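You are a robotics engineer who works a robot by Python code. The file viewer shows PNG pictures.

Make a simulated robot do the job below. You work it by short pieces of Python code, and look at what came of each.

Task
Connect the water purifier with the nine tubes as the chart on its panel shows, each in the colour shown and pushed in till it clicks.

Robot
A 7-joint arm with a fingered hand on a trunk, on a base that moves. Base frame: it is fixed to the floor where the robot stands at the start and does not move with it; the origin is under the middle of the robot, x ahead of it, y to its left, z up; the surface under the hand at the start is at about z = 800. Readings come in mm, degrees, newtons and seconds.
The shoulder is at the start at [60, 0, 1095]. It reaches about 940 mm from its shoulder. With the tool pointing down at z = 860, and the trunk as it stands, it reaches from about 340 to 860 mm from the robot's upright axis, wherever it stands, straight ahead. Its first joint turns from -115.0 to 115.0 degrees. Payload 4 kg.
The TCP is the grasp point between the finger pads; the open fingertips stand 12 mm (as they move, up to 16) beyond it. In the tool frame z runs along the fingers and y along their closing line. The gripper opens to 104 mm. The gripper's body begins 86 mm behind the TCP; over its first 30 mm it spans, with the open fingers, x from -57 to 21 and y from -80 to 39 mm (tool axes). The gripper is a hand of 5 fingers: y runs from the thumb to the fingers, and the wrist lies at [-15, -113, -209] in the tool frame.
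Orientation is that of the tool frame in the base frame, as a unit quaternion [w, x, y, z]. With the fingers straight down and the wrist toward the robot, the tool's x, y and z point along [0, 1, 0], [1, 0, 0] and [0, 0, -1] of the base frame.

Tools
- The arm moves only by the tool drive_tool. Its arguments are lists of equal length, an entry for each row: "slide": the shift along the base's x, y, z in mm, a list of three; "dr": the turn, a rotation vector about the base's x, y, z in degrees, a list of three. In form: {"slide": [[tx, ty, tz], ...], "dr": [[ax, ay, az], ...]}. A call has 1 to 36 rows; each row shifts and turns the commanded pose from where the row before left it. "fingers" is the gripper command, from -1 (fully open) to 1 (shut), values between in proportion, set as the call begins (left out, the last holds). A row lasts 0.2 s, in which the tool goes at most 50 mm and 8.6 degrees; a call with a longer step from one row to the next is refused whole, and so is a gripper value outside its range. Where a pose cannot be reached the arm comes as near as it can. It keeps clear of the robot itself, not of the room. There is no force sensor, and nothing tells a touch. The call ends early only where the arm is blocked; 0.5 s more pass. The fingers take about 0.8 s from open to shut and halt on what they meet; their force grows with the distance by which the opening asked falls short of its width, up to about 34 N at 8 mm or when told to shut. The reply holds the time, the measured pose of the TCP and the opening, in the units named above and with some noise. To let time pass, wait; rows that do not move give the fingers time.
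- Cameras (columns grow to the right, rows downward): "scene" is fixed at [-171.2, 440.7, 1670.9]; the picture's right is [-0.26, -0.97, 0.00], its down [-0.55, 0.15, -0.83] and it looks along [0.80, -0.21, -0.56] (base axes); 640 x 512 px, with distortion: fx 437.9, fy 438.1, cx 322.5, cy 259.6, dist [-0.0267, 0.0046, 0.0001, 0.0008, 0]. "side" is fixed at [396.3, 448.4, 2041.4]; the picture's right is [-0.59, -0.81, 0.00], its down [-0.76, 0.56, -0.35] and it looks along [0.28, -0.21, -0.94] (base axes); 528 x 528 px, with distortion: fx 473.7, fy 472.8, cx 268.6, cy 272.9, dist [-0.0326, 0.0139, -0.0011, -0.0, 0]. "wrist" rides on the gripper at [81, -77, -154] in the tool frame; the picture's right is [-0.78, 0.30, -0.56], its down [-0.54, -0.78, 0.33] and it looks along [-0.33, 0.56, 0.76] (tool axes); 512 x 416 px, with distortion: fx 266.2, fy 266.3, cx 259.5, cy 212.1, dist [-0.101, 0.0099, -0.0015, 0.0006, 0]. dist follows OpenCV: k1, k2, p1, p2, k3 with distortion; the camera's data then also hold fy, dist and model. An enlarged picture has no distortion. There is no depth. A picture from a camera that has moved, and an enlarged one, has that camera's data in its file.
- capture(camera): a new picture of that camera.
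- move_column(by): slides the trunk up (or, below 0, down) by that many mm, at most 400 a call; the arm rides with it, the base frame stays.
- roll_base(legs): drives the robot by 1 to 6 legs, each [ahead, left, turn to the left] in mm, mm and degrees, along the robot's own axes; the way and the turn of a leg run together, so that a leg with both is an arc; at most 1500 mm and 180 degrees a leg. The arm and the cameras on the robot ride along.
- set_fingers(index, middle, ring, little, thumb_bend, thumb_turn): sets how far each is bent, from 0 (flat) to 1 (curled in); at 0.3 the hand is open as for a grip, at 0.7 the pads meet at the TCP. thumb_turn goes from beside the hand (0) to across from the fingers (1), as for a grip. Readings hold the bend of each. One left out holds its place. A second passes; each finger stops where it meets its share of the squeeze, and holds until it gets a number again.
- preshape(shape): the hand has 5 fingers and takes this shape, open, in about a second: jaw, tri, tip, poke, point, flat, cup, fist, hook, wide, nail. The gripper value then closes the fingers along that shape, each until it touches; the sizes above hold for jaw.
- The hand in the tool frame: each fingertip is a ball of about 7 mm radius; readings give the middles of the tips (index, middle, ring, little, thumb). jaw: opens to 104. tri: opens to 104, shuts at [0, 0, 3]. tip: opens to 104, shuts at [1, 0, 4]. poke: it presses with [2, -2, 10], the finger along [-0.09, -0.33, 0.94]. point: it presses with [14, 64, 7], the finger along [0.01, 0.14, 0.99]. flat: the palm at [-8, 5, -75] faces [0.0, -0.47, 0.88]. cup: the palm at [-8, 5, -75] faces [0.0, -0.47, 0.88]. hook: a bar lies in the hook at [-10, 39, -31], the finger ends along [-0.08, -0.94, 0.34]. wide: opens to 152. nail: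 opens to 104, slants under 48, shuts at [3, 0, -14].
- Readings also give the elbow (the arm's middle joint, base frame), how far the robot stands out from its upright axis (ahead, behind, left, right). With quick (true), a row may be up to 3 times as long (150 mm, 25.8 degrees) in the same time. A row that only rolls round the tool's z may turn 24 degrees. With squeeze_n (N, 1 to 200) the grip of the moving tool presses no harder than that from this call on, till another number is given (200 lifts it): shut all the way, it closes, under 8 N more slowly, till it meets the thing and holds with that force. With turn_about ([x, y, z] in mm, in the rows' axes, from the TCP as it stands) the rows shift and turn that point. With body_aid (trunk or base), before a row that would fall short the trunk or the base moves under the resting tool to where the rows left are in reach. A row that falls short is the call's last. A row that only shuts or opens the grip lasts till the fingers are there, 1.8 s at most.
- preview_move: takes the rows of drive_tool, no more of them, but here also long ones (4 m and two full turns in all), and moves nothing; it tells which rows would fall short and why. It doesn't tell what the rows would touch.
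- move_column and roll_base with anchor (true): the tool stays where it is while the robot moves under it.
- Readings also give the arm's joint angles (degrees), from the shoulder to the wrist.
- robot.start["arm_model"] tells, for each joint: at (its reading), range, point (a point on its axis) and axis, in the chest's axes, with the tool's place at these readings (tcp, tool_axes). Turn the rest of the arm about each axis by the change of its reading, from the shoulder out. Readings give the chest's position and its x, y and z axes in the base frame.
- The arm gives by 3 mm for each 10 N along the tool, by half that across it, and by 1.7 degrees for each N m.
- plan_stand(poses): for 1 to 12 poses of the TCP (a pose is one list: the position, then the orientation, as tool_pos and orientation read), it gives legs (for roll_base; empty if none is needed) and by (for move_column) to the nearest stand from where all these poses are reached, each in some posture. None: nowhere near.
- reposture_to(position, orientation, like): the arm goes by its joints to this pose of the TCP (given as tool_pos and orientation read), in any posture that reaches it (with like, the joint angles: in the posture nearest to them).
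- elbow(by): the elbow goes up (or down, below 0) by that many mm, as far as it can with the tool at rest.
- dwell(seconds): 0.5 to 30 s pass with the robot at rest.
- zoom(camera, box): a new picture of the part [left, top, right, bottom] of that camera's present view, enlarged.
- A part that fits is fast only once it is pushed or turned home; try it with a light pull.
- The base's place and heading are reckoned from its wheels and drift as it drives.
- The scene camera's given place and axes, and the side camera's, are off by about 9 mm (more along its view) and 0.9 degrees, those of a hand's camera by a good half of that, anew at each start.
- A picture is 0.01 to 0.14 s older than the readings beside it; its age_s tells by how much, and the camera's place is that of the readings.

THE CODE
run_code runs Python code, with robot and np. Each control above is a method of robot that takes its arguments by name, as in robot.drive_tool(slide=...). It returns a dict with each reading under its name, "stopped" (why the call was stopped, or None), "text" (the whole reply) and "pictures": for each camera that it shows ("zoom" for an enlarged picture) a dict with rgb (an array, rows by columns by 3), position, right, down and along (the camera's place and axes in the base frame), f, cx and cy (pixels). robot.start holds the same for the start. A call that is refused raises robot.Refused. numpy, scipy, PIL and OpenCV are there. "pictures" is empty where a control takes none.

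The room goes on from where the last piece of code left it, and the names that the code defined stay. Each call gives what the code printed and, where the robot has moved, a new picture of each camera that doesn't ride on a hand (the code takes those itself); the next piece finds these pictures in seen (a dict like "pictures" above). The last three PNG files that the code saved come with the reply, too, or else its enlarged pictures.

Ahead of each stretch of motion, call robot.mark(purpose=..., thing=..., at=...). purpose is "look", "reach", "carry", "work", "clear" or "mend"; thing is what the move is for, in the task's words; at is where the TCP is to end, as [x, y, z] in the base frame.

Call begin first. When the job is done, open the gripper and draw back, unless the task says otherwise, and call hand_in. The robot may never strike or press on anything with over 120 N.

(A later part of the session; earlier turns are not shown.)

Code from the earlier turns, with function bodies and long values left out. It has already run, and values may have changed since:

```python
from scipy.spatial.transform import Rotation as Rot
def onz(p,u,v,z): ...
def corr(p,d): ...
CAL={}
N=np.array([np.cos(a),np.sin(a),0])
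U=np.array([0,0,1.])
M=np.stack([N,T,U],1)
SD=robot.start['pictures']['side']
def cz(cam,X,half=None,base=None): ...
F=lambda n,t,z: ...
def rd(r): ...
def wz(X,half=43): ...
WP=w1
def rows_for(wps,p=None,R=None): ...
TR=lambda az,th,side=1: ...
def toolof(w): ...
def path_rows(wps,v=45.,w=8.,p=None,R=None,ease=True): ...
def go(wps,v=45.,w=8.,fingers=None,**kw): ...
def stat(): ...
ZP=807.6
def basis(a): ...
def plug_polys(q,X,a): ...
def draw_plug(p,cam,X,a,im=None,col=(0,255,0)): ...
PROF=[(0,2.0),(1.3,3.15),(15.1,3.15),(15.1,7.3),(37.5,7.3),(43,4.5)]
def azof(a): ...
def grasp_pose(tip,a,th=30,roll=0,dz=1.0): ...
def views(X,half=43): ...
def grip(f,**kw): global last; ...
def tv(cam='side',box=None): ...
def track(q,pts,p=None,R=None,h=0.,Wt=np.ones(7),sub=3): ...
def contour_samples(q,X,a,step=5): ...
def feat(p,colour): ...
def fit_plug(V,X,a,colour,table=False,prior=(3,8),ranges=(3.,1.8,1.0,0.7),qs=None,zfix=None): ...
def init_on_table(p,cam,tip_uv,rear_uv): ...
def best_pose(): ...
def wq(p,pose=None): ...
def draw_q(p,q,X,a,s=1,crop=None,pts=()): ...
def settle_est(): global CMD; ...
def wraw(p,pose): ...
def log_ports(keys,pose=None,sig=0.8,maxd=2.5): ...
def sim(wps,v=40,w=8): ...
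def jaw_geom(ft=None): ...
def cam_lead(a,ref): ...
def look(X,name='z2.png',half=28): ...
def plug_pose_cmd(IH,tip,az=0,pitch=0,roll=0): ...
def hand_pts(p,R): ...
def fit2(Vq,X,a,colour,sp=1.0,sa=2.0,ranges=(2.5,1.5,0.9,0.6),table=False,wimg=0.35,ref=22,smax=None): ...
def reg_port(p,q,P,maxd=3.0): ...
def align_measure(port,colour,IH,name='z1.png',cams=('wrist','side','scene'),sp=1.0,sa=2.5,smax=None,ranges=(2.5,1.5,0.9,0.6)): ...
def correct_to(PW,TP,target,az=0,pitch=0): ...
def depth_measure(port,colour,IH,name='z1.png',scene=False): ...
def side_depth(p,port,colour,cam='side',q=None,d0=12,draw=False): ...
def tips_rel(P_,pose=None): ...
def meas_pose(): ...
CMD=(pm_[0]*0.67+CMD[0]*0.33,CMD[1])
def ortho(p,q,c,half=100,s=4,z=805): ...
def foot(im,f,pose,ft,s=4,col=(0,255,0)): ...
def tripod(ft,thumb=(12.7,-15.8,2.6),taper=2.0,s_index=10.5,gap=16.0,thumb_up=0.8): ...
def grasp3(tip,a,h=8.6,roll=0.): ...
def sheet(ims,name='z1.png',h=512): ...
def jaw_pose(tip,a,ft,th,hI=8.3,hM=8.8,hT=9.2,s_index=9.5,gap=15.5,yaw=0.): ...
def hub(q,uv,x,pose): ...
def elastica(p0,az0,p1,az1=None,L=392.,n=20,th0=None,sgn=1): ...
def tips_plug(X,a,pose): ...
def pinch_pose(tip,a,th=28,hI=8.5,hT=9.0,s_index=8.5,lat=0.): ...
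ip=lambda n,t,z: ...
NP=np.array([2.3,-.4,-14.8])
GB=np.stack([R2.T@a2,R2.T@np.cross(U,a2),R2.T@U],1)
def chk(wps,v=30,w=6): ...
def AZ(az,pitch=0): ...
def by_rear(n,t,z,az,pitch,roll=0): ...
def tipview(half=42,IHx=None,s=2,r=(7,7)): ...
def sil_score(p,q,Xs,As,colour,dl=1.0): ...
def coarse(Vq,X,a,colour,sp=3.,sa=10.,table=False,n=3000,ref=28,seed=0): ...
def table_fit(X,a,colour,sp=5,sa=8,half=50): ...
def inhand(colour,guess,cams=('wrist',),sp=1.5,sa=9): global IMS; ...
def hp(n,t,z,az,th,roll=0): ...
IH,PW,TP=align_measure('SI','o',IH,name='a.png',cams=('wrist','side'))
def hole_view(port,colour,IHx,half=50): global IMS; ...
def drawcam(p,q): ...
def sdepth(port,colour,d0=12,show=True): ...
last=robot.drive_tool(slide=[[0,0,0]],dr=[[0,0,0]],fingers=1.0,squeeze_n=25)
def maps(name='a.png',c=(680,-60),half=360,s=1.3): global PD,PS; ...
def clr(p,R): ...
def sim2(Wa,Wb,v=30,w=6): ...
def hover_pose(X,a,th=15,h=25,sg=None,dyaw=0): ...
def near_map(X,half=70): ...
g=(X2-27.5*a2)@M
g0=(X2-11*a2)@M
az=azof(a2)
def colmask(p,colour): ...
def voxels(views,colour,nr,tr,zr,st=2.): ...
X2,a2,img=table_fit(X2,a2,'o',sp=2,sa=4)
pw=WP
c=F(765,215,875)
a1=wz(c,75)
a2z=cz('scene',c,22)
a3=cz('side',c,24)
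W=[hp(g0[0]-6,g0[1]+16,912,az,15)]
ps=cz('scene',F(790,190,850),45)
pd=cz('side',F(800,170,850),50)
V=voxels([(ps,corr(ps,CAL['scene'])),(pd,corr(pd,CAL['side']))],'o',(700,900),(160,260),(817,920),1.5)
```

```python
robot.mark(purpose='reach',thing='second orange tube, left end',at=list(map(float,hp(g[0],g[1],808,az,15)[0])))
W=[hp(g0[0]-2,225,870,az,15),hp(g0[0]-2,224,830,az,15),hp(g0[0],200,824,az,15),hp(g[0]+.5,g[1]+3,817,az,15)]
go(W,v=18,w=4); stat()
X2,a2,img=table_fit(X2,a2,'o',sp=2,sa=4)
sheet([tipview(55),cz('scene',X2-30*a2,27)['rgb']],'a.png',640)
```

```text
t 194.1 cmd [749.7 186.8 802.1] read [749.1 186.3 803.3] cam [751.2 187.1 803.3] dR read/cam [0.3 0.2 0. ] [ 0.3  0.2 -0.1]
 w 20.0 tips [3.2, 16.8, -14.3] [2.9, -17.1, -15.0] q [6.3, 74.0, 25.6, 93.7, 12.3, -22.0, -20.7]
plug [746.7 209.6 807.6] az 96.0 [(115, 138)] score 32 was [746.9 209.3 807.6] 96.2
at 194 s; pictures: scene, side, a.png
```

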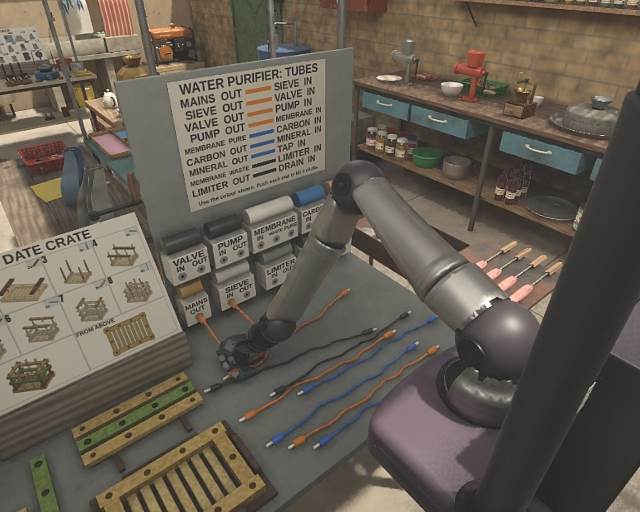

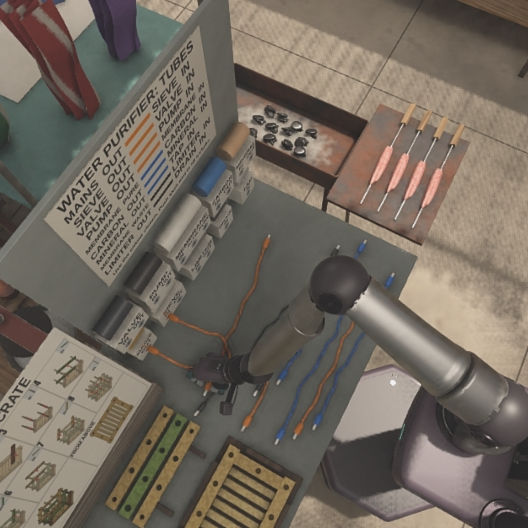

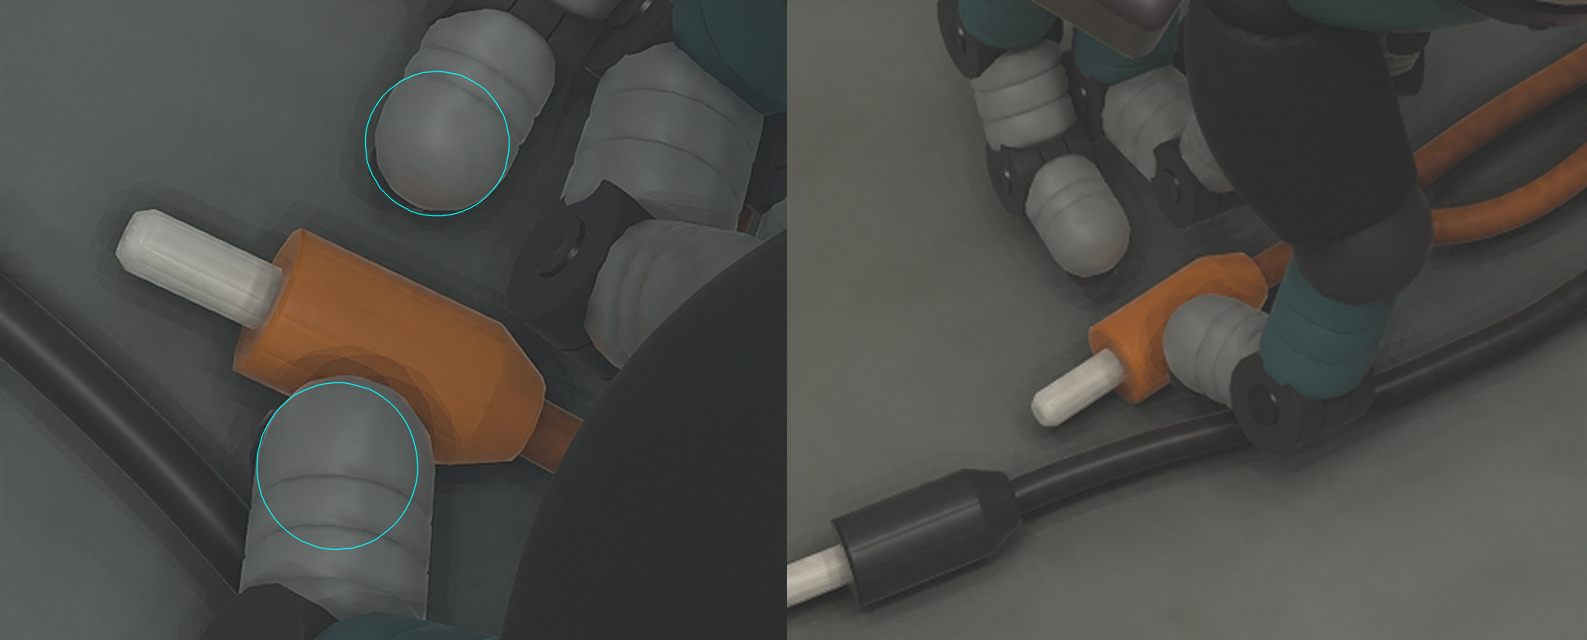

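```python
def hold_rows(n=1,**k):
    global last
    last=robot.drive_tool(slide=[[0,0,0]]*n,dr=[[0,0,0]]*n,**k); return last
def grab(X,a,colour,th=15,sg=None,h=8.0,dlat=0.,dyaw=0):
    """descend from the hover, shut lightly, measure the plug in the hand"""
    global GB,IH
    w1=hover_pose(X+dlat*np.cross(U,a),a,th,h,sg,dyaw); hz=(CMD[0]-w1[0])[2]
    W=[(w1[0]+U*min(11,hz*.6),w1[1]),w1] if hz>12 else [w1]
    go(W,v=8,w=4); hold_rows(fingers=1.0,squeeze_n=5); stat()
    R=w1[1]; GB=np.stack([R.T@a,R.T@np.cross(U,a),R.T@U],1); pt,Rt=best_pose()
    IH=inhand(colour,(Rt.T@(X-pt),Rt.T@a),sp=1.2,sa=4); return IH
grab(X2,a2,'o',sg=30.5,dlat=-.5)
sheet(IMS+[cz('scene',X2-30*a2,27)['rgb']],'a.png',600)
```

```text
t 196.7 cmd [750.6 180.9 793.1] read [751.1 179.3 794.9] cam [752.7 179.4 795.5] dR read/cam [0.3 0.2 0.2] [ 0.2  0.2 -0.1]
 w 10.0 tips [4.1, 11.1, -13.5] [4.6, -13.1, -14.9] q [7.2, 75.4, 25.7, 92.7, 10.9, -21.8, -20.8]
tip [747.9 208.4 808.4] az 95.8 pitch 2.7 | tool tip [31.4 -0.6 -5.9] theta 12.5 psi 0.2 cam lead 51.0 [(119, 141)] score 32
   index [-28.2 -11.7   1.6] thumb [-28.1  12.5   3. ] middle [-49.8   2.3  37.8]
at 197 s; pictures: scene, side, a.png
```

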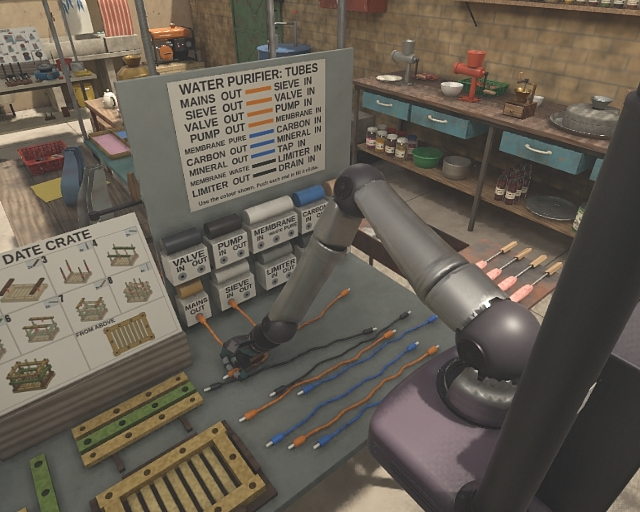

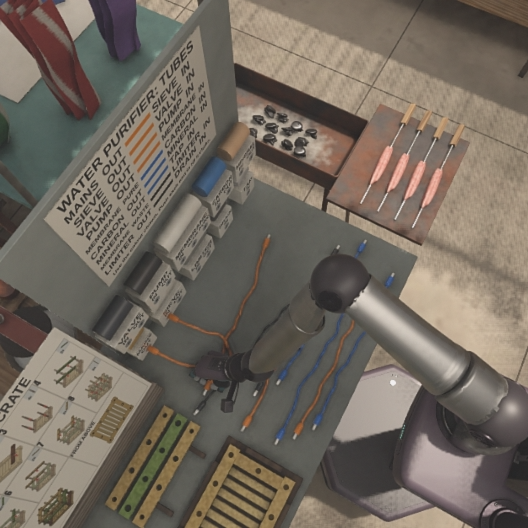

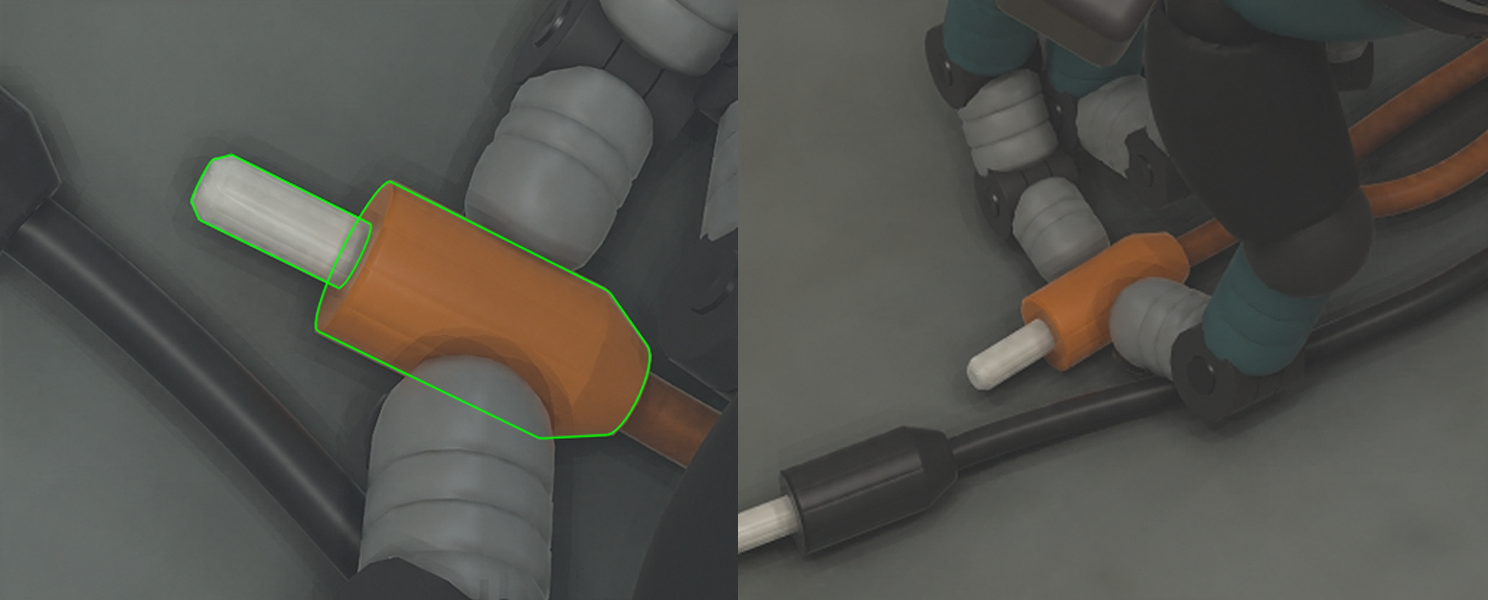

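```python
robot.mark(purpose='carry',thing='second orange tube, left end to VALVE IN',at=list(map(float,hp(872,198,1008,0,24,10)[0])))
c0=(CMD[0]+CMD[1]@NP)@M
go([hp(c0[0],c0[1],c0[2]+5,az,15)],v=5,fingers=1.0,squeeze_n=20)
W=[hp(c0[0]-6,c0[1],822,az,15),hp(700,184,826,102,16),hp(668,186,850,104,20),hp(655,188,890,92,26)]
chk(W); go(W,v=16,w=5,fingers=1.0,squeeze_n=28); stat()
IH=inhand('o',IH)
sheet(IMS+[cz('scene',F(740,60,840),90)['rgb']],'a.png',600)
```

```text
clearance {'cam': 194, 'wrist': 229, 'flange': 165, 'thumb': 153} end q [ 20.  68.  37. 117.   6. -34. -14.] min|J6| 23.0 margin [ 92.  82. 110.  35. 153.  81. 151.] maxstep 5.0
t 200.4 cmd [655.2 192.4 875.7] read [654.2 192.7 875.7] cam [655.  193.5 875.8] dR read/cam [0.1 0.3 0. ] [-0.1  0.2 -0.2]
 w 6.9 tips [3.3, 9.7, -12.7] [3.0, -12.3, -16.0] q [20.8, 68.0, 38.0, 117.6, 6.4, -34.3, -15.1]
tip [653.9 218.1 895.3] az 91.5 pitch 15.1 | tool tip [31.3 -0.1 -6.5] theta 10.9 psi 0.4 cam lead 55.6 [(116, 140)] score 30
   index [-28.6 -10.    0.8] thumb [-29.7  12.    4. ] middle [-48.1   1.3  44.4]
at 200 s; pictures: scene, side, a.png
```

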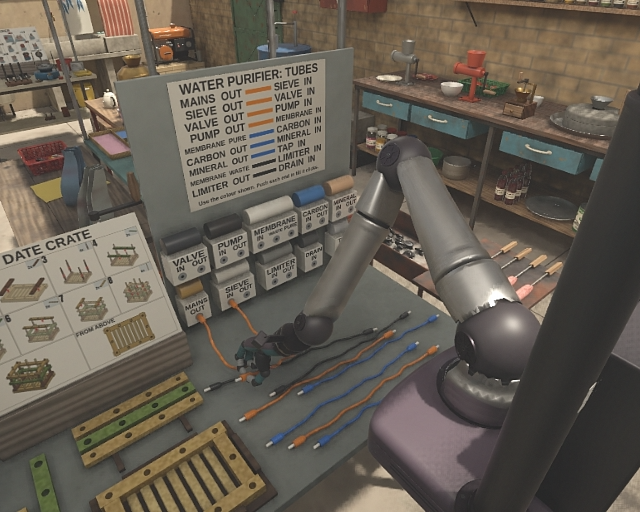

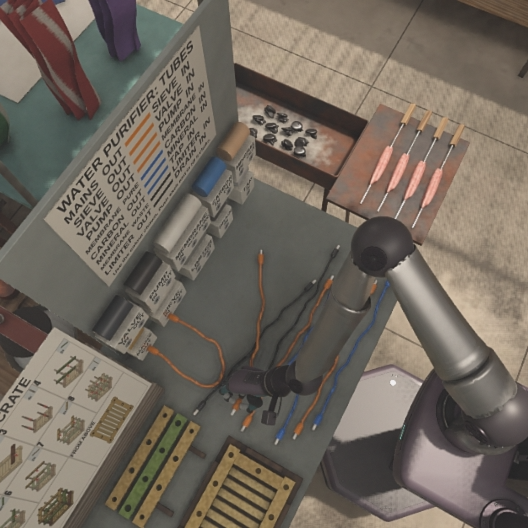

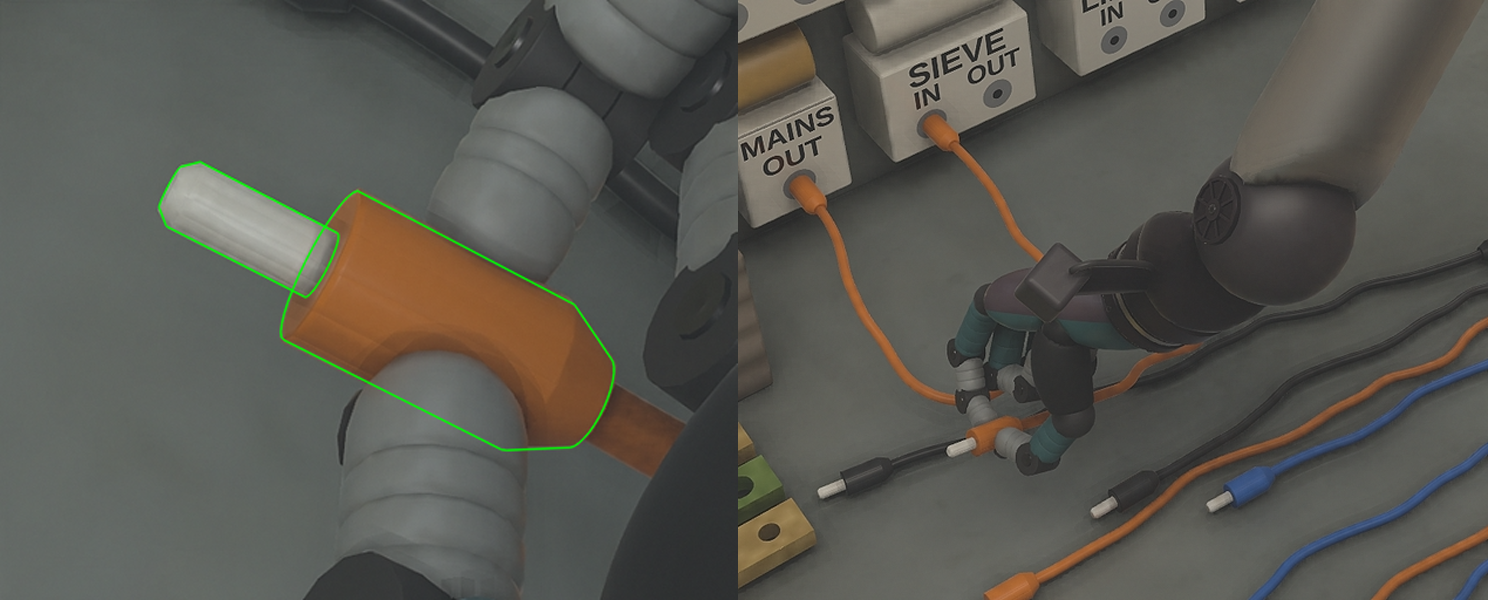

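```python
W=[hp(690,190,950,76,31),hp(760,194,995,52,32),hp(822,197,1009,24,26),hp(869,198,1012.5,0,16)]
chk(W,24,6); go(W,v=24,w=6); stat()
IH=inhand('o',IH,cams=('wrist','side'),sa=9)
sheet(IMS+[cz('scene',F(800,60,900),90)['rgb']],'a.png',560)
```

```text
clearance {'cam': 56, 'wrist': 126, 'flange': 66, 'thumb': 48} end q [-15.  76.  42.  43. 100. -90. -36.] min|J6| 35.0 margin [ 92.  73. 104.  33.  64.  25. 136.] maxstep 10.0
t 204.6 cmd [870.9 197.6 997.6] read [871.6 196.4 998.4] cam [872.3 197.2 997.6] dR read/cam [ 0.2 -0.2 -0.2] [ 0.2 -0.1 -0.1]
 w 6.7 tips [3.3, 9.7, -12.7] [3.0, -12.3, -16.0] q [-14.1, 74.6, 41.6, 44.5, 101.4, -89.4, -35.1]
tip [ 900.   197.7 1015. ] az 0.1 pitch 7.3 | tool tip [32.1 -0.8 -8.5] theta 8.8 psi -0.2 cam lead 62.8 [(116, 140), (8, 62)] score 30
   index [-29.1 -10.4  -0.3] thumb [-29.8  11.6   2.9] middle [-46.8   1.2  44. ]
at 205 s; pictures: scene, side, a.png
```

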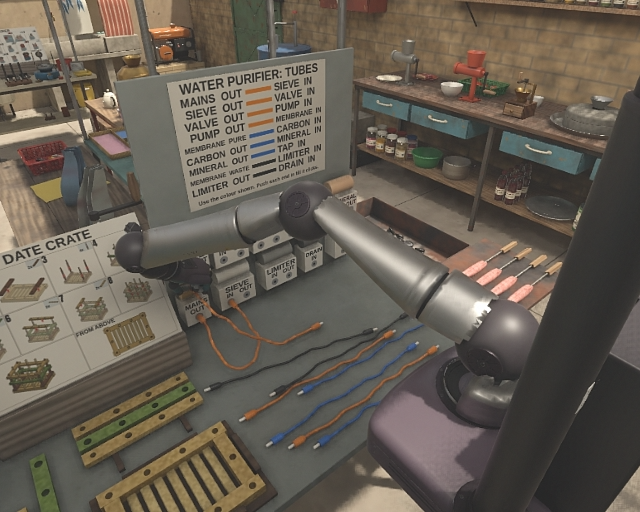

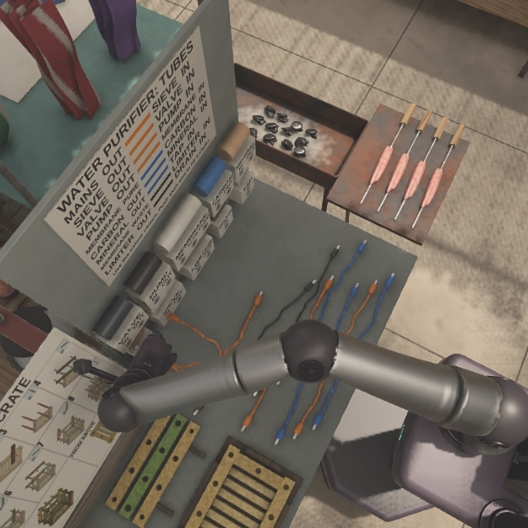

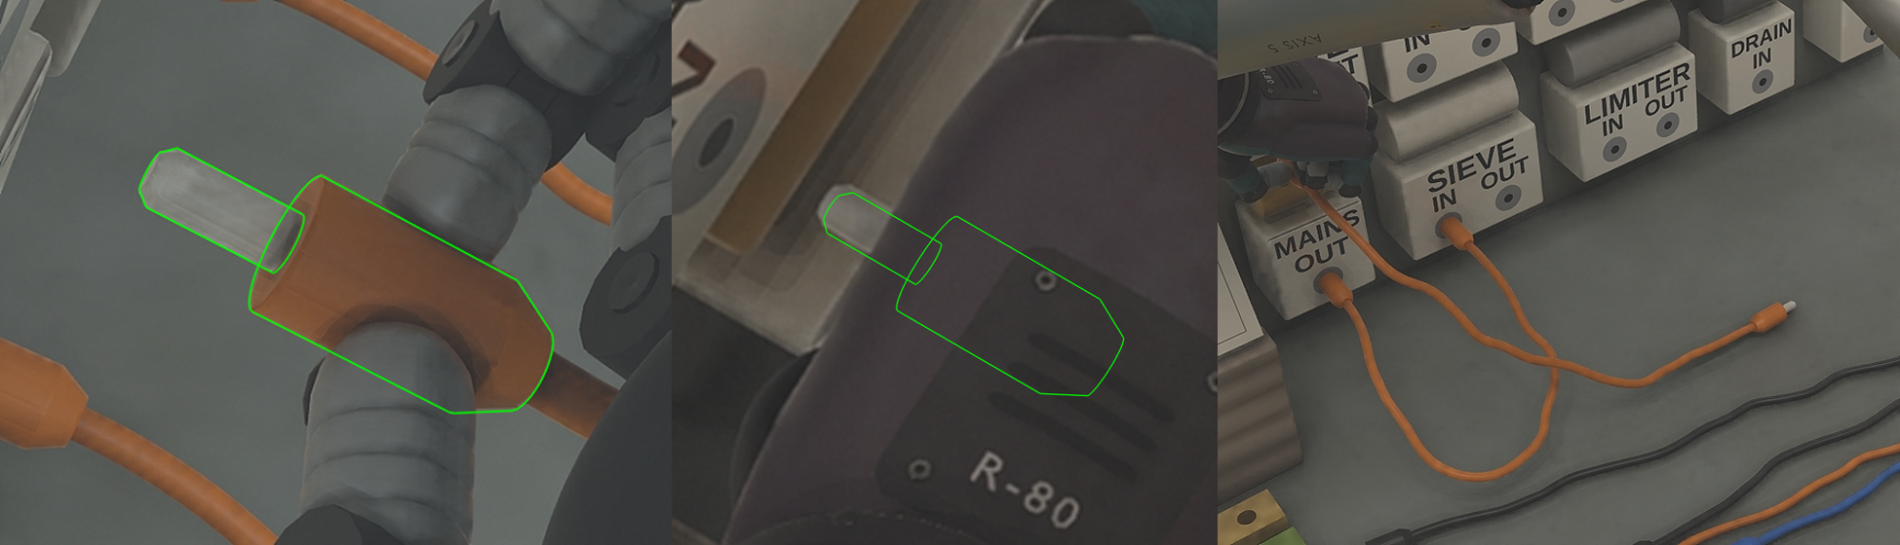

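```python
def tip_pose(tip,az,th,roll=0,IHx=None):
    IHx=IHx or IH; R=Rot.from_rotvec(np.radians(roll)*AZ(az)).as_matrix()@TR(az,th); return (tip-R@IHx[0],R)
P_=CAL['P']['VI']; off=CMD[0]-best_pose()[0]; print(off@M)
robot.mark(purpose='work',thing='push orange tube into VALVE IN',at=list(map(float,tip_pose(P_+N*15,0,12)[0])))
dl=F(0,.6,0)
W=[tip_pose(P_+dl-N*6,0,12),tip_pose(P_+dl+N*8,0,12)]
print(clr(*W[-1]),clr(*tip_pose(P_+N*15,0,12)))
go(W[:1],v=7,w=2.5); go(W[1:],v=4); stat()
sheet([wz(P_-20*N,60)['rgb'],cz('side',P_-20*N,22)['rgb'],cz('scene',P_-20*N,27)['rgb']],'a.png',560)
IHb=inhand('o',IH,sa=4)
```

```text
[-0.7  0.6 -0.2]
{'cam': np.float64(29.775682294945316), 'wrist': np.float64(104.78172346346443), 'flange': np.float64(34.91199899619109), 'thumb': np.float64(19.439473066904462)} {'cam': np.float64(23.703781862546464), 'wrist': np.float64(99.28028116120757), 'flange': np.float64(28.660581396309084), 'thumb': np.float64(13.451322149076251)}
t 208.1 cmd [ 897.1  197.7 1000.3] read [895.7 197.1 999.5] cam [897.7 198.  999.8] dR read/cam [ 0.  -0.1 -0.2] [-0.1 -0.  -0.3]
 w 6.7 tips [3.3, 9.7, -12.7] [3.0, -12.3, -16.0] q [-19.0, 81.6, 41.6, 25.0, 102.0, -93.7, -48.5]
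tip [ 925.1  198.7 1015.9] az 2.1 pitch 6.9 | tool tip [31.  -1.1 -9.8] theta 5.2 psi -2.2 cam lead 78.0 [(53, 137)] score 10
   index [-28.2  -9.7   0.4] thumb [-28.   12.3   3.6] middle [-42.7   2.6  45.7]
at 208 s; pictures: scene, side, a.png
```

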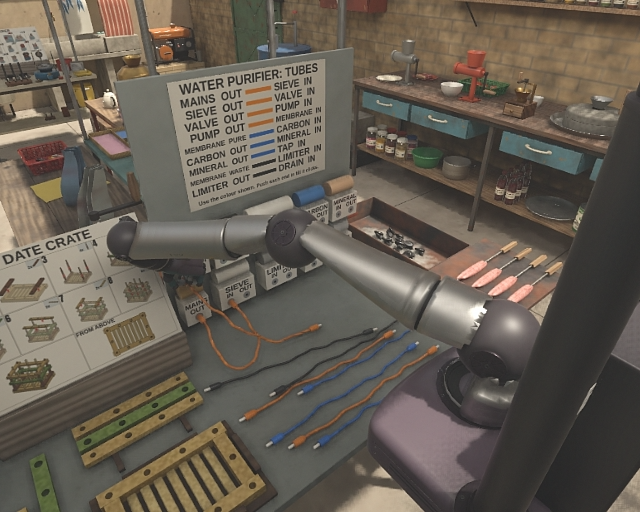

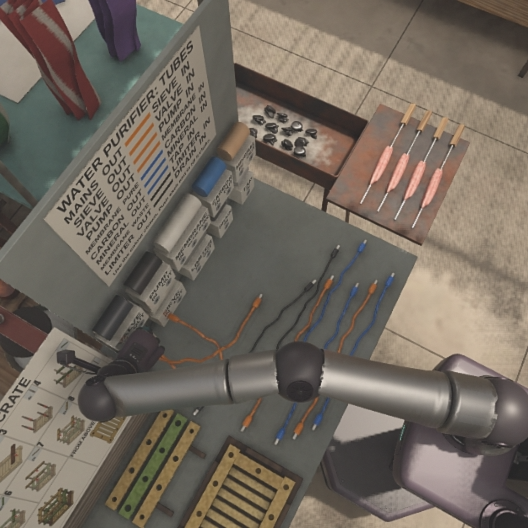

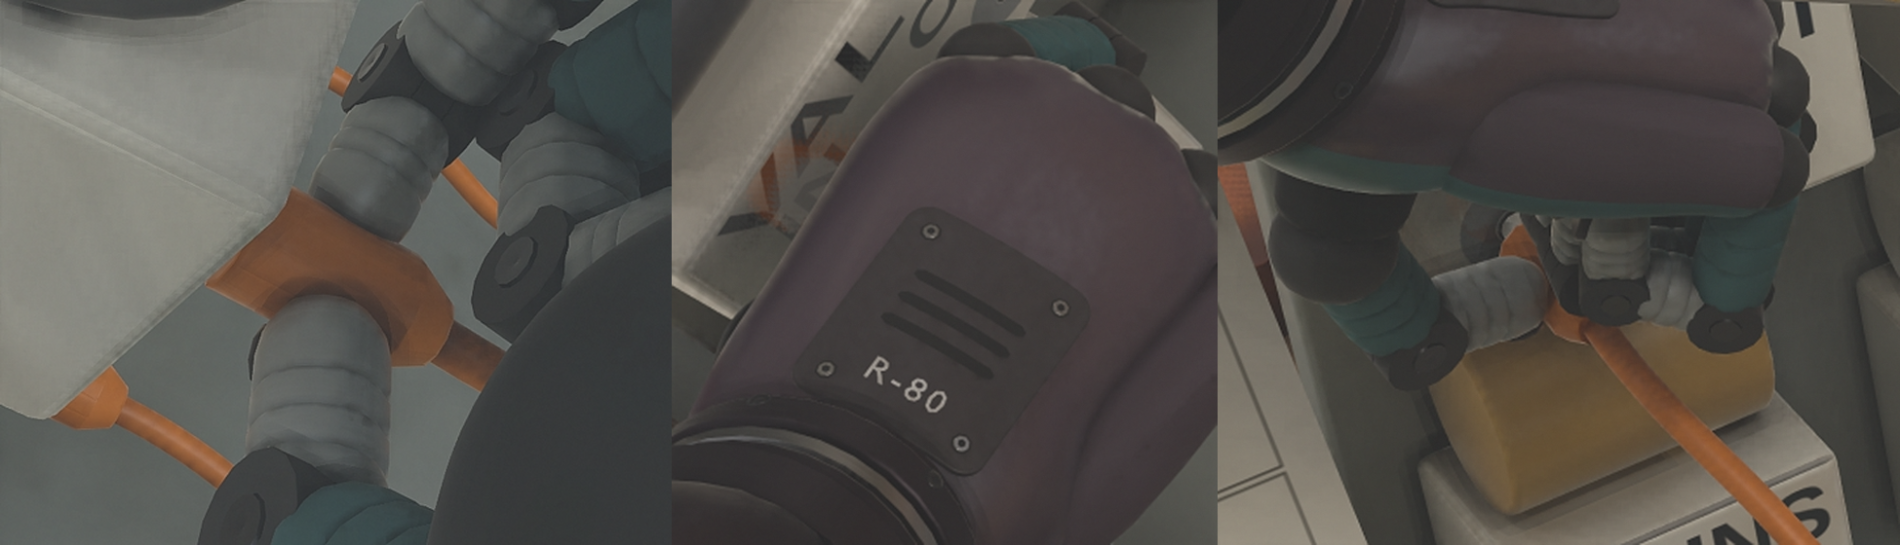

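```python
for th,ro in((12,0),(14,0),(14,6),(16,6)):
    W=[tip_pose(P_+dl+N*20,0,th,ro)]; rows=path_rows(W,3,2); sl,dr=rows_for(rows,*CMD); print(th,ro,robot.preview_move(slide=sl,dr=dr)['text'][:200],{k:round(v) for k,v in clr(*tip_pose(P_+dl+N*15,0,th,ro)).items()}); sim(W,3,2)
```

```text
12 0 every row is in reach
fingertips at the last pose, as now bent (base frame): [[744.0, 556.0, 1013.0], [721.0, 558.0, 1056.0], [703.0, 553.0, 1058.0], [692.0, 548.0, 1061.0], [734.0, 576.0, 1016.0]] {'cam': 24, 'wrist': 100, 'flange': 29, 'thumb': 14}
end q [-24.  88.  41.   9. 101. -95. -57.] min|J6| 94.0 margin [ 88.  67. 106.   7.  62.  20. 115.] maxstep 3.0
14 0 every row is in reach
fingertips at the last pose, as now bent (base frame): [[744.0, 556.0, 1012.0], [719.0, 558.0, 1054.0], [702.0, 553.0, 1056.0], [690.0, 547.0, 1058.0], [734.0, 576.0, 1015.0]] {'cam': 29, 'wrist': 103, 'flange': 32, 'thumb': 15}
end q [-21.  85.  41.  17. 101. -93. -51.] min|J6| 93.0 margin [ 91.  70. 106.  15.  62.  21. 121.] maxstep 1.0
14 6 every row is in reach
fingertips at the last pose, as now bent (base frame): [[744.0, 557.0, 1011.0], [721.0, 554.0, 1054.0], [704.0, 549.0, 1056.0], [692.0, 543.0, 1058.0], [734.0, 576.0, 1017.0]] {'cam': 15, 'wrist': 97, 'flange': 28, 'thumb': 12}
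end q [-17.  81.  44.  25. 104. -89. -48.] min|J6| 89.0 margin [ 92.  72. 103.  20.  60.  22. 122.] maxstep 1.0
16 6 every row is in reach
fingertips at the last pose, as now bent (base frame): [[744.0, 556.0, 1010.0], [720.0, 553.0, 1052.0], [702.0, 548.0, 1054.0], [690.0, 543.0, 1055.0], [734.0, 576.0, 1016.0]] {'cam': 18, 'wrist': 101, 'flange': 31, 'thumb': 14}
end q [-16.  80.  43.  29. 103. -87. -44.] min|J6| 87.0 margin [ 93.  73. 104.  21.  61.  22. 122.] maxstep 1.0
at 208 s; pictures: scene, side
```

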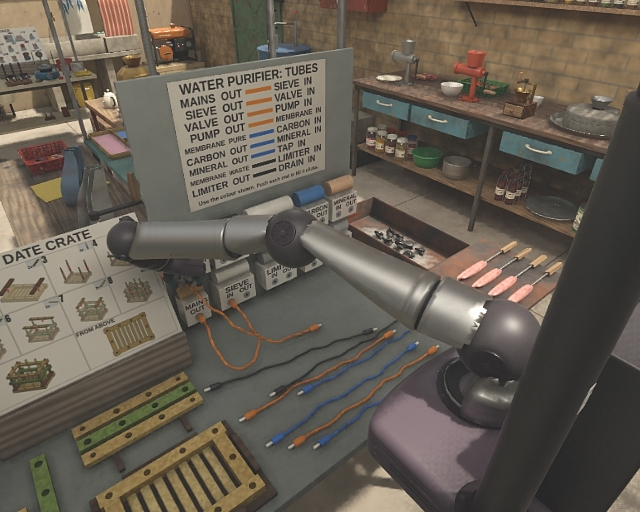

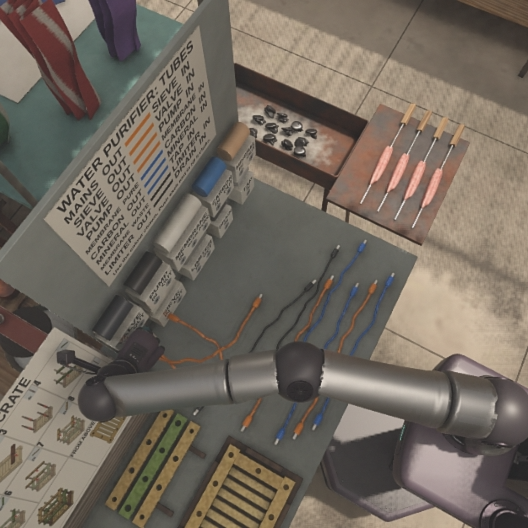

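```python
c0=(CMD[0]+CMD[1]@NP)@M; print(c0)
W=[hp(c0[0]+2,c0[1],1017.2,0,13),hp(908.5,c0[1],1016.8,0,14)]
go(W,v=3.3,w=2); stat()
def pin_n():
    pc,Rc=toolof(WP); pr,Rr=rd(last); return ((pc+Rc@NP+pr+Rr@NP)/2)@M
print(pin_n())
sheet([wz(P_-20*N,60)['rgb'],cz('scene',P_-20*N,27)['rgb']],'a.png',640)
```

```text
[ 896.3  198.1 1015.3]
t 209.7 cmd [ 909.8  197.7 1001.9] read [ 905.7  197.8 1001.6] cam [ 906.1  197.2 1002.2] dR read/cam [ 0.2  0.1 -0.7] [-0.1  0.3 -0.7]
 w 6.7 tips [3.3, 10.7, -13.1] [0.8, -12.3, -15.8] q [-20.6, 83.6, 41.2, 19.6, 101.3, -93.4, -49.9]
[ 904.6  197.9 1016.8]
at 210 s; pictures: scene, side, a.png
```

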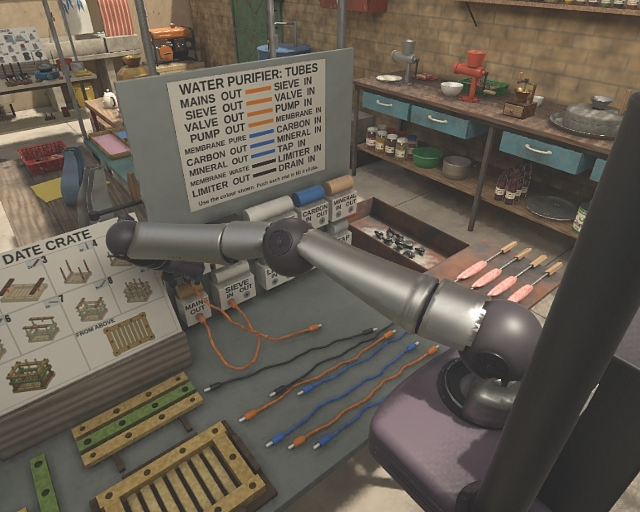

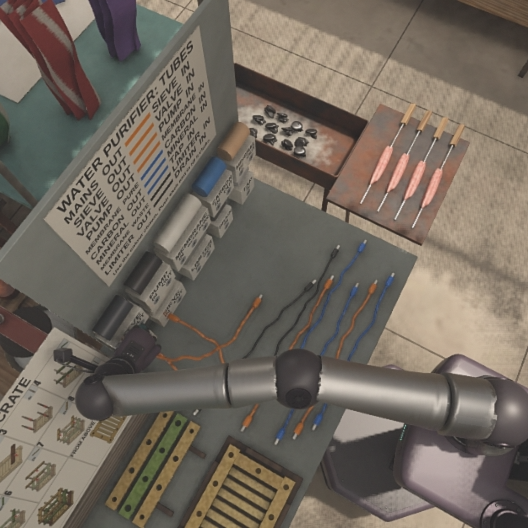

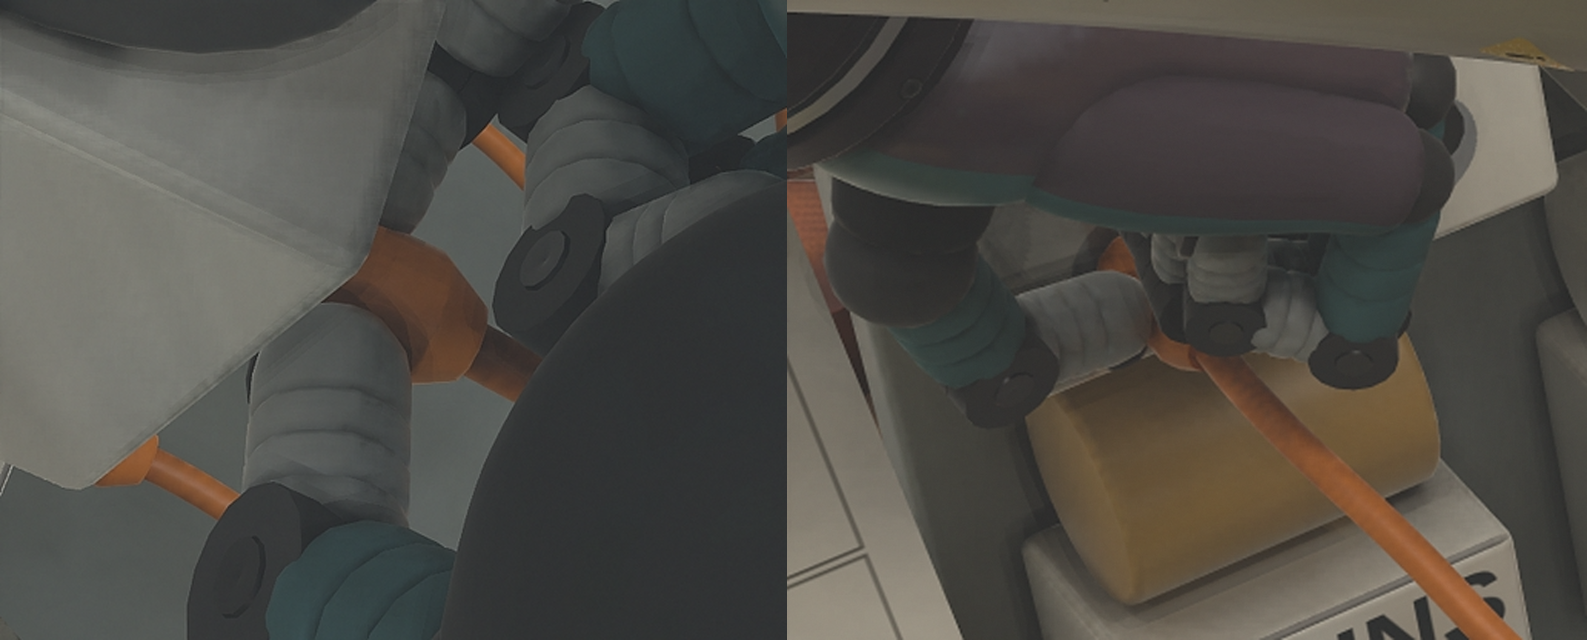

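```python
go([hp(911,c0[1],1016.6,0,14.5)],v=2.5,w=2); stat(); print(pin_n())
go([hp(901.5,c0[1],1017,0,14.5)],v=5,w=2); stat(); print(pin_n())
robot.mark(purpose='clear',thing='orange tube at VALVE IN',at=list(map(float,hp(875,198,1030,0,26)[0])))
go([hp(904,c0[1],1017,0,14.5)],v=5,fingers=0.55)
go([hp(884,c0[1],1019,0,24)],v=10,w=5); stat()
d,i1=sdepth('VI','o',14)
sheet([wz(P_-20*N,60)['rgb'],i1,cz('scene',P_-20*N,27)['rgb']],'a.png',560)
```

```text
t 210.6 cmd [ 912.5  197.7 1001.7] read [ 907.4  196.9 1001.5] cam [ 907.6  198.  1000.8] dR read/cam [ 0.1  0.1 -0.4] [ 0.1  0.1 -0.6]
 w 7.0 tips [3.3, 10.7, -13.1] [0.0, -12.0, -16.3] q [-20.6, 83.7, 41.1, 19.7, 101.1, -92.8, -49.6]
[ 906.   197.8 1016.1]
t 211.4 cmd [ 903.   197.7 1002.1] read [ 904.9  196.6 1001.1] cam [ 906.5  197.9 1002.4] dR read/cam [ 0.2 -0.1 -0.3] [ 0.   0.  -0.3]
 w 6.6 tips [3.2, 10.3, -12.6] [2.0, -11.9, -15.8] q [-19.0, 81.5, 41.3, 25.3, 101.1, -92.2, -46.8]
[ 904.2  197.7 1016.6]
t 213.4 cmd [ 887.9  197.7 1004.5] read [ 890.   195.6 1004.3] cam [ 889.5  197.5 1004.3] dR read/cam [-0.1 -0.1  0. ] [-0.1 -0.1 -0.2]
 w 24.1 tips [1.8, 18.5, -14.5] [2.0, -18.9, -14.6] q [-14.1, 73.5, 39.8, 47.7, 97.5, -85.0, -27.8]
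  side depth (array([15.1,  0.1, -0. ]), -0.0, [(31, 44)])
at 213 s; pictures: scene, side, a.png
```

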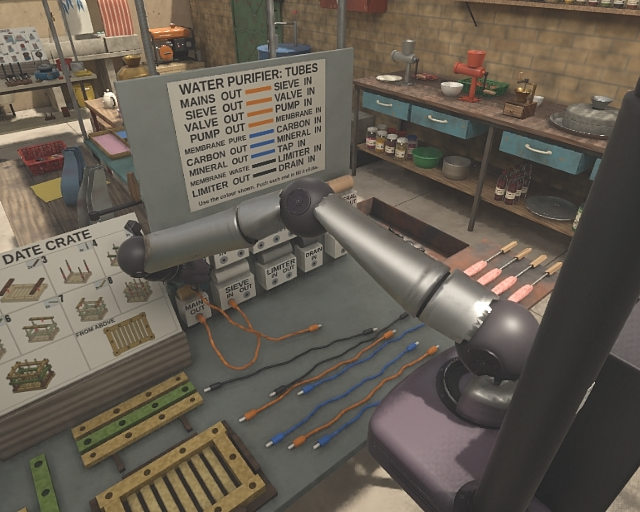

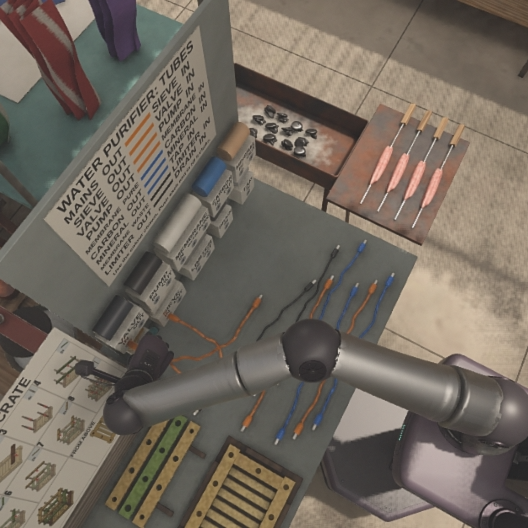

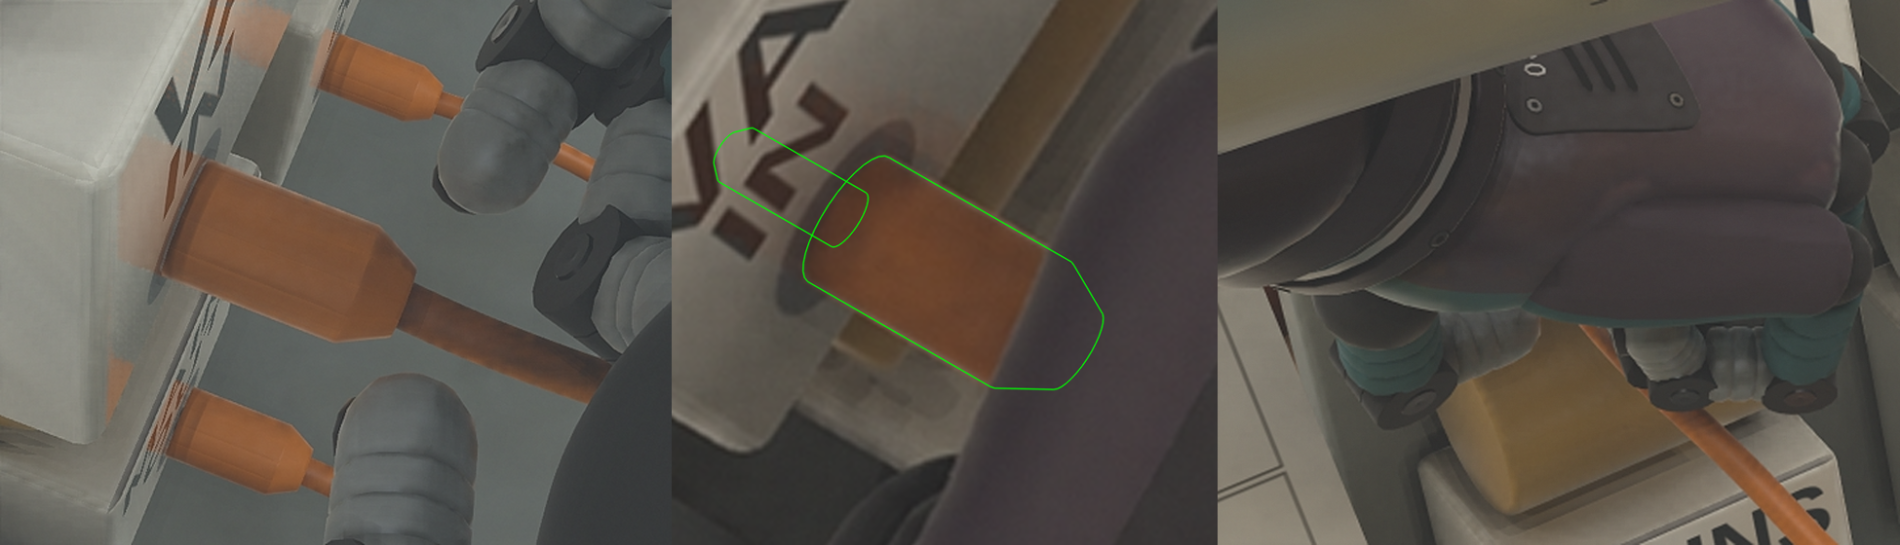

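```python
def fixed_fit(X,a,colour,cams=('side','scene'),sp=10,sa=12):
    global IMS
    Vq=[]
    for cam in cams:
        p=cz(cam,X-22*a); Vq.append((p,corr(p,CAL[cam])))
    X=np.array([X[0],X[1],ZP]); Xc,ac,b=coarse(Vq,X,a,colour,sp,sa,table=True,n=8000)
    X2,a2,inf=fit2(Vq,Xc,ac,colour,2.5,5,table=True,ranges=(2,1.2,.8)); print('plug',X2@M,'az %.1f'%azof(a2),inf,'score %.0f'%b)
    IMS=[draw_q(p,q,X2,a2,2,(X2-22*a2,190)) for p,q in Vq]; return X2,a2
q=corr(SD,CAL['side']); t_=onz(q,261,295,ZP); r_=onz(q,256,308,ZP); print(t_@M,azof((t_-r_)/np.linalg.norm(t_-r_)))
X2,a2=fixed_fit(t_,(t_-r_)/np.linalg.norm(t_-r_),'o')
sheet(IMS,'z1.png',500); maps()
```

```text
[750.8 -97.3 807.6] -81.09965636150409
plug [ 749.4 -100.   807.6] az -92.5 [(45, 52), (29, 49)] score 45
at 213 s; pictures: z1.png, a.png
```

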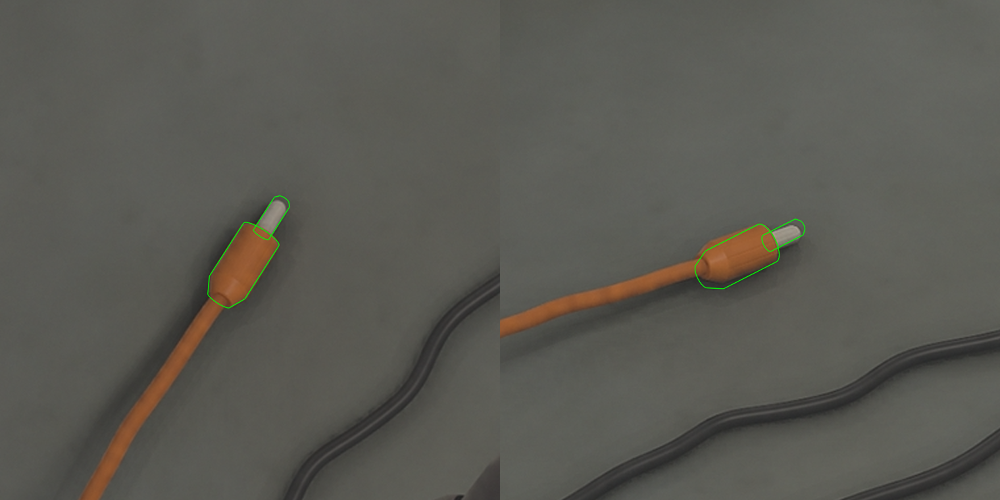

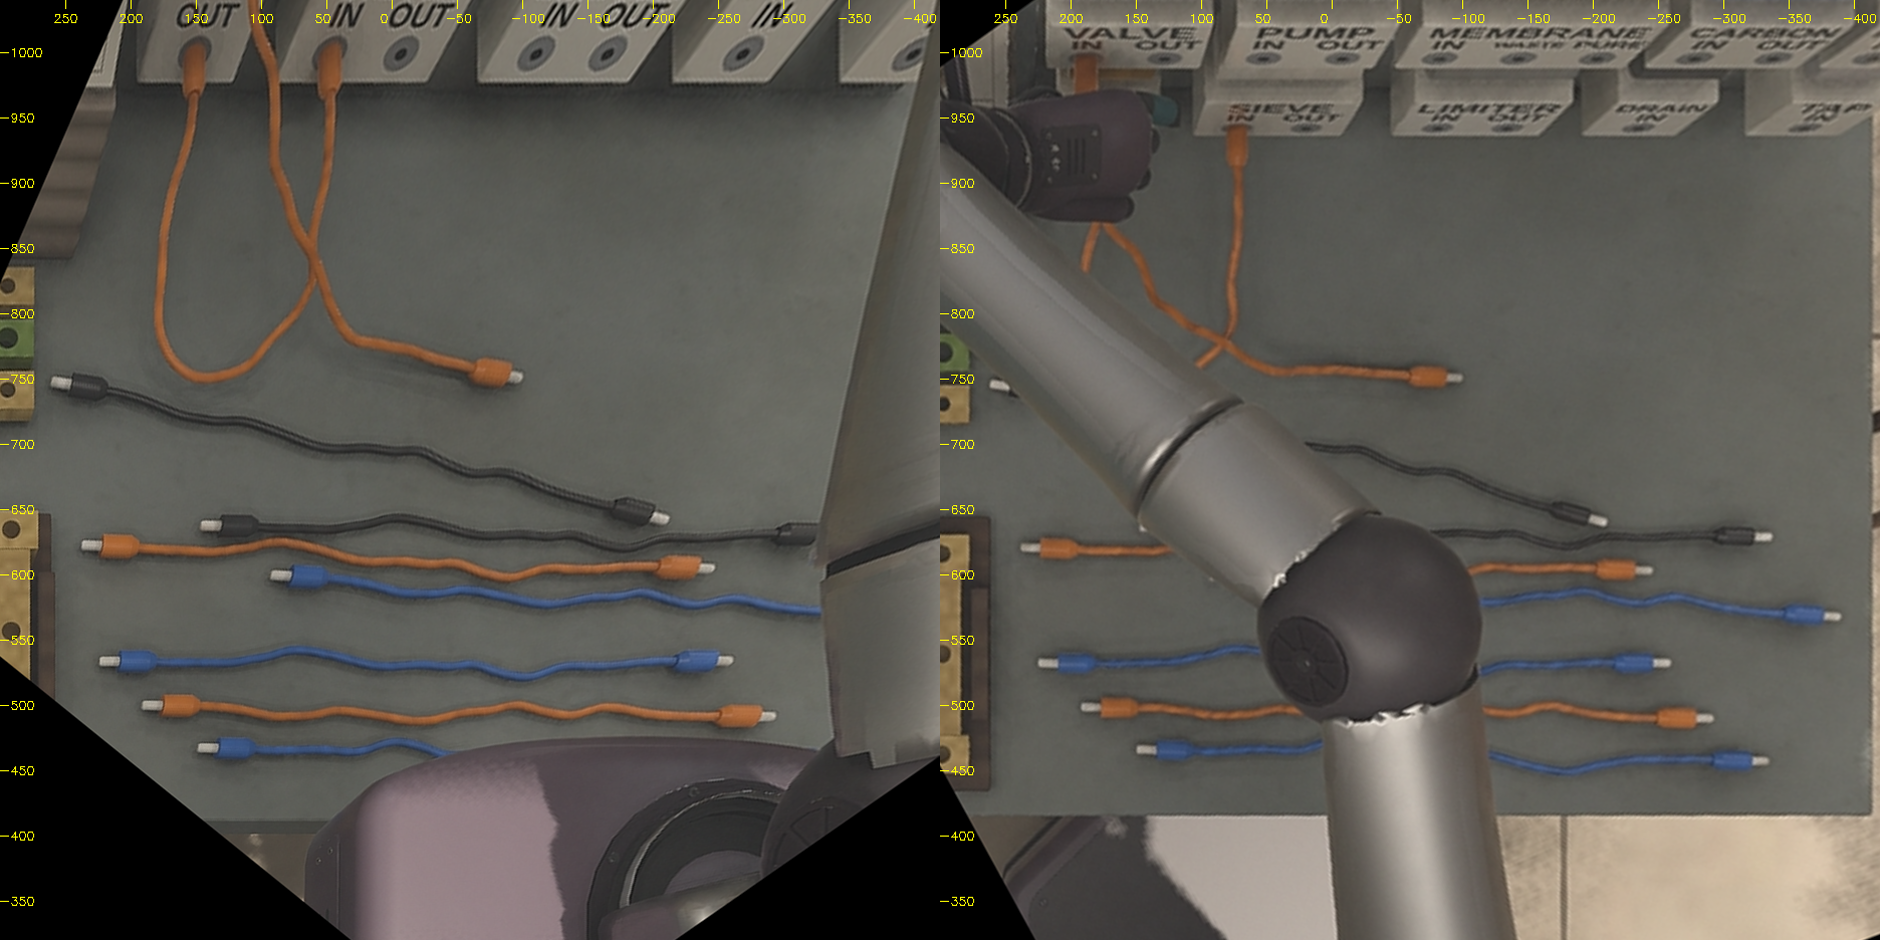

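```python
def lowest(X,a):
    c=np.sqrt(max(1-a[2]**2,0)); return min((X-s*a)[2]-r*c for s,r in PROF)
def free_fit(X,a,colour,cams=('side','scene'),sp=4,sa=10,wrist_half=50):
    global IMS
    Vq=[]
    for cam in cams:
        if cam=='wrist': p=wz(X-22*a,wrist_half); Vq.append((p,wq(p)))
        else: p=cz(cam,X-22*a); Vq.append((p,corr(p,CAL[cam])))
    Xc,ac,b=coarse(Vq,X,a,colour,sp,sa,n=8000)
    X2,a2,inf=fit2(Vq,Xc,ac,colour,2.5,6,ranges=(2,1.2,.8,.6)); print('plug',X2@M,'az %.1f pitch %.1f'%(azof(a2),np.degrees(np.arcsin(a2[2]))),'lowest %.1f'%lowest(X2,a2),'axis z at grip %.1f'%(X2-31*a2)[2],inf,'score %.0f'%b)
    IMS=[draw_q(p,q,X2,a2) if c=='wrist' else draw_q(p,q,X2,a2,3,(X2-22*a2,110)) for c,(p,q) in zip(cams,Vq)]; return X2,a2
X2,a2=free_fit(X2-U*3,AZ(-92,-10),'o'); sheet(IMS,'a.png',560)
```

```text
plug [750.1 -98.5 804.8] az -89.9 pitch -11.6 lowest 800.7 axis z at grip 811.0 [(47, 49), (45, 46)] score 62
at 213 s; pictures: a.png
```

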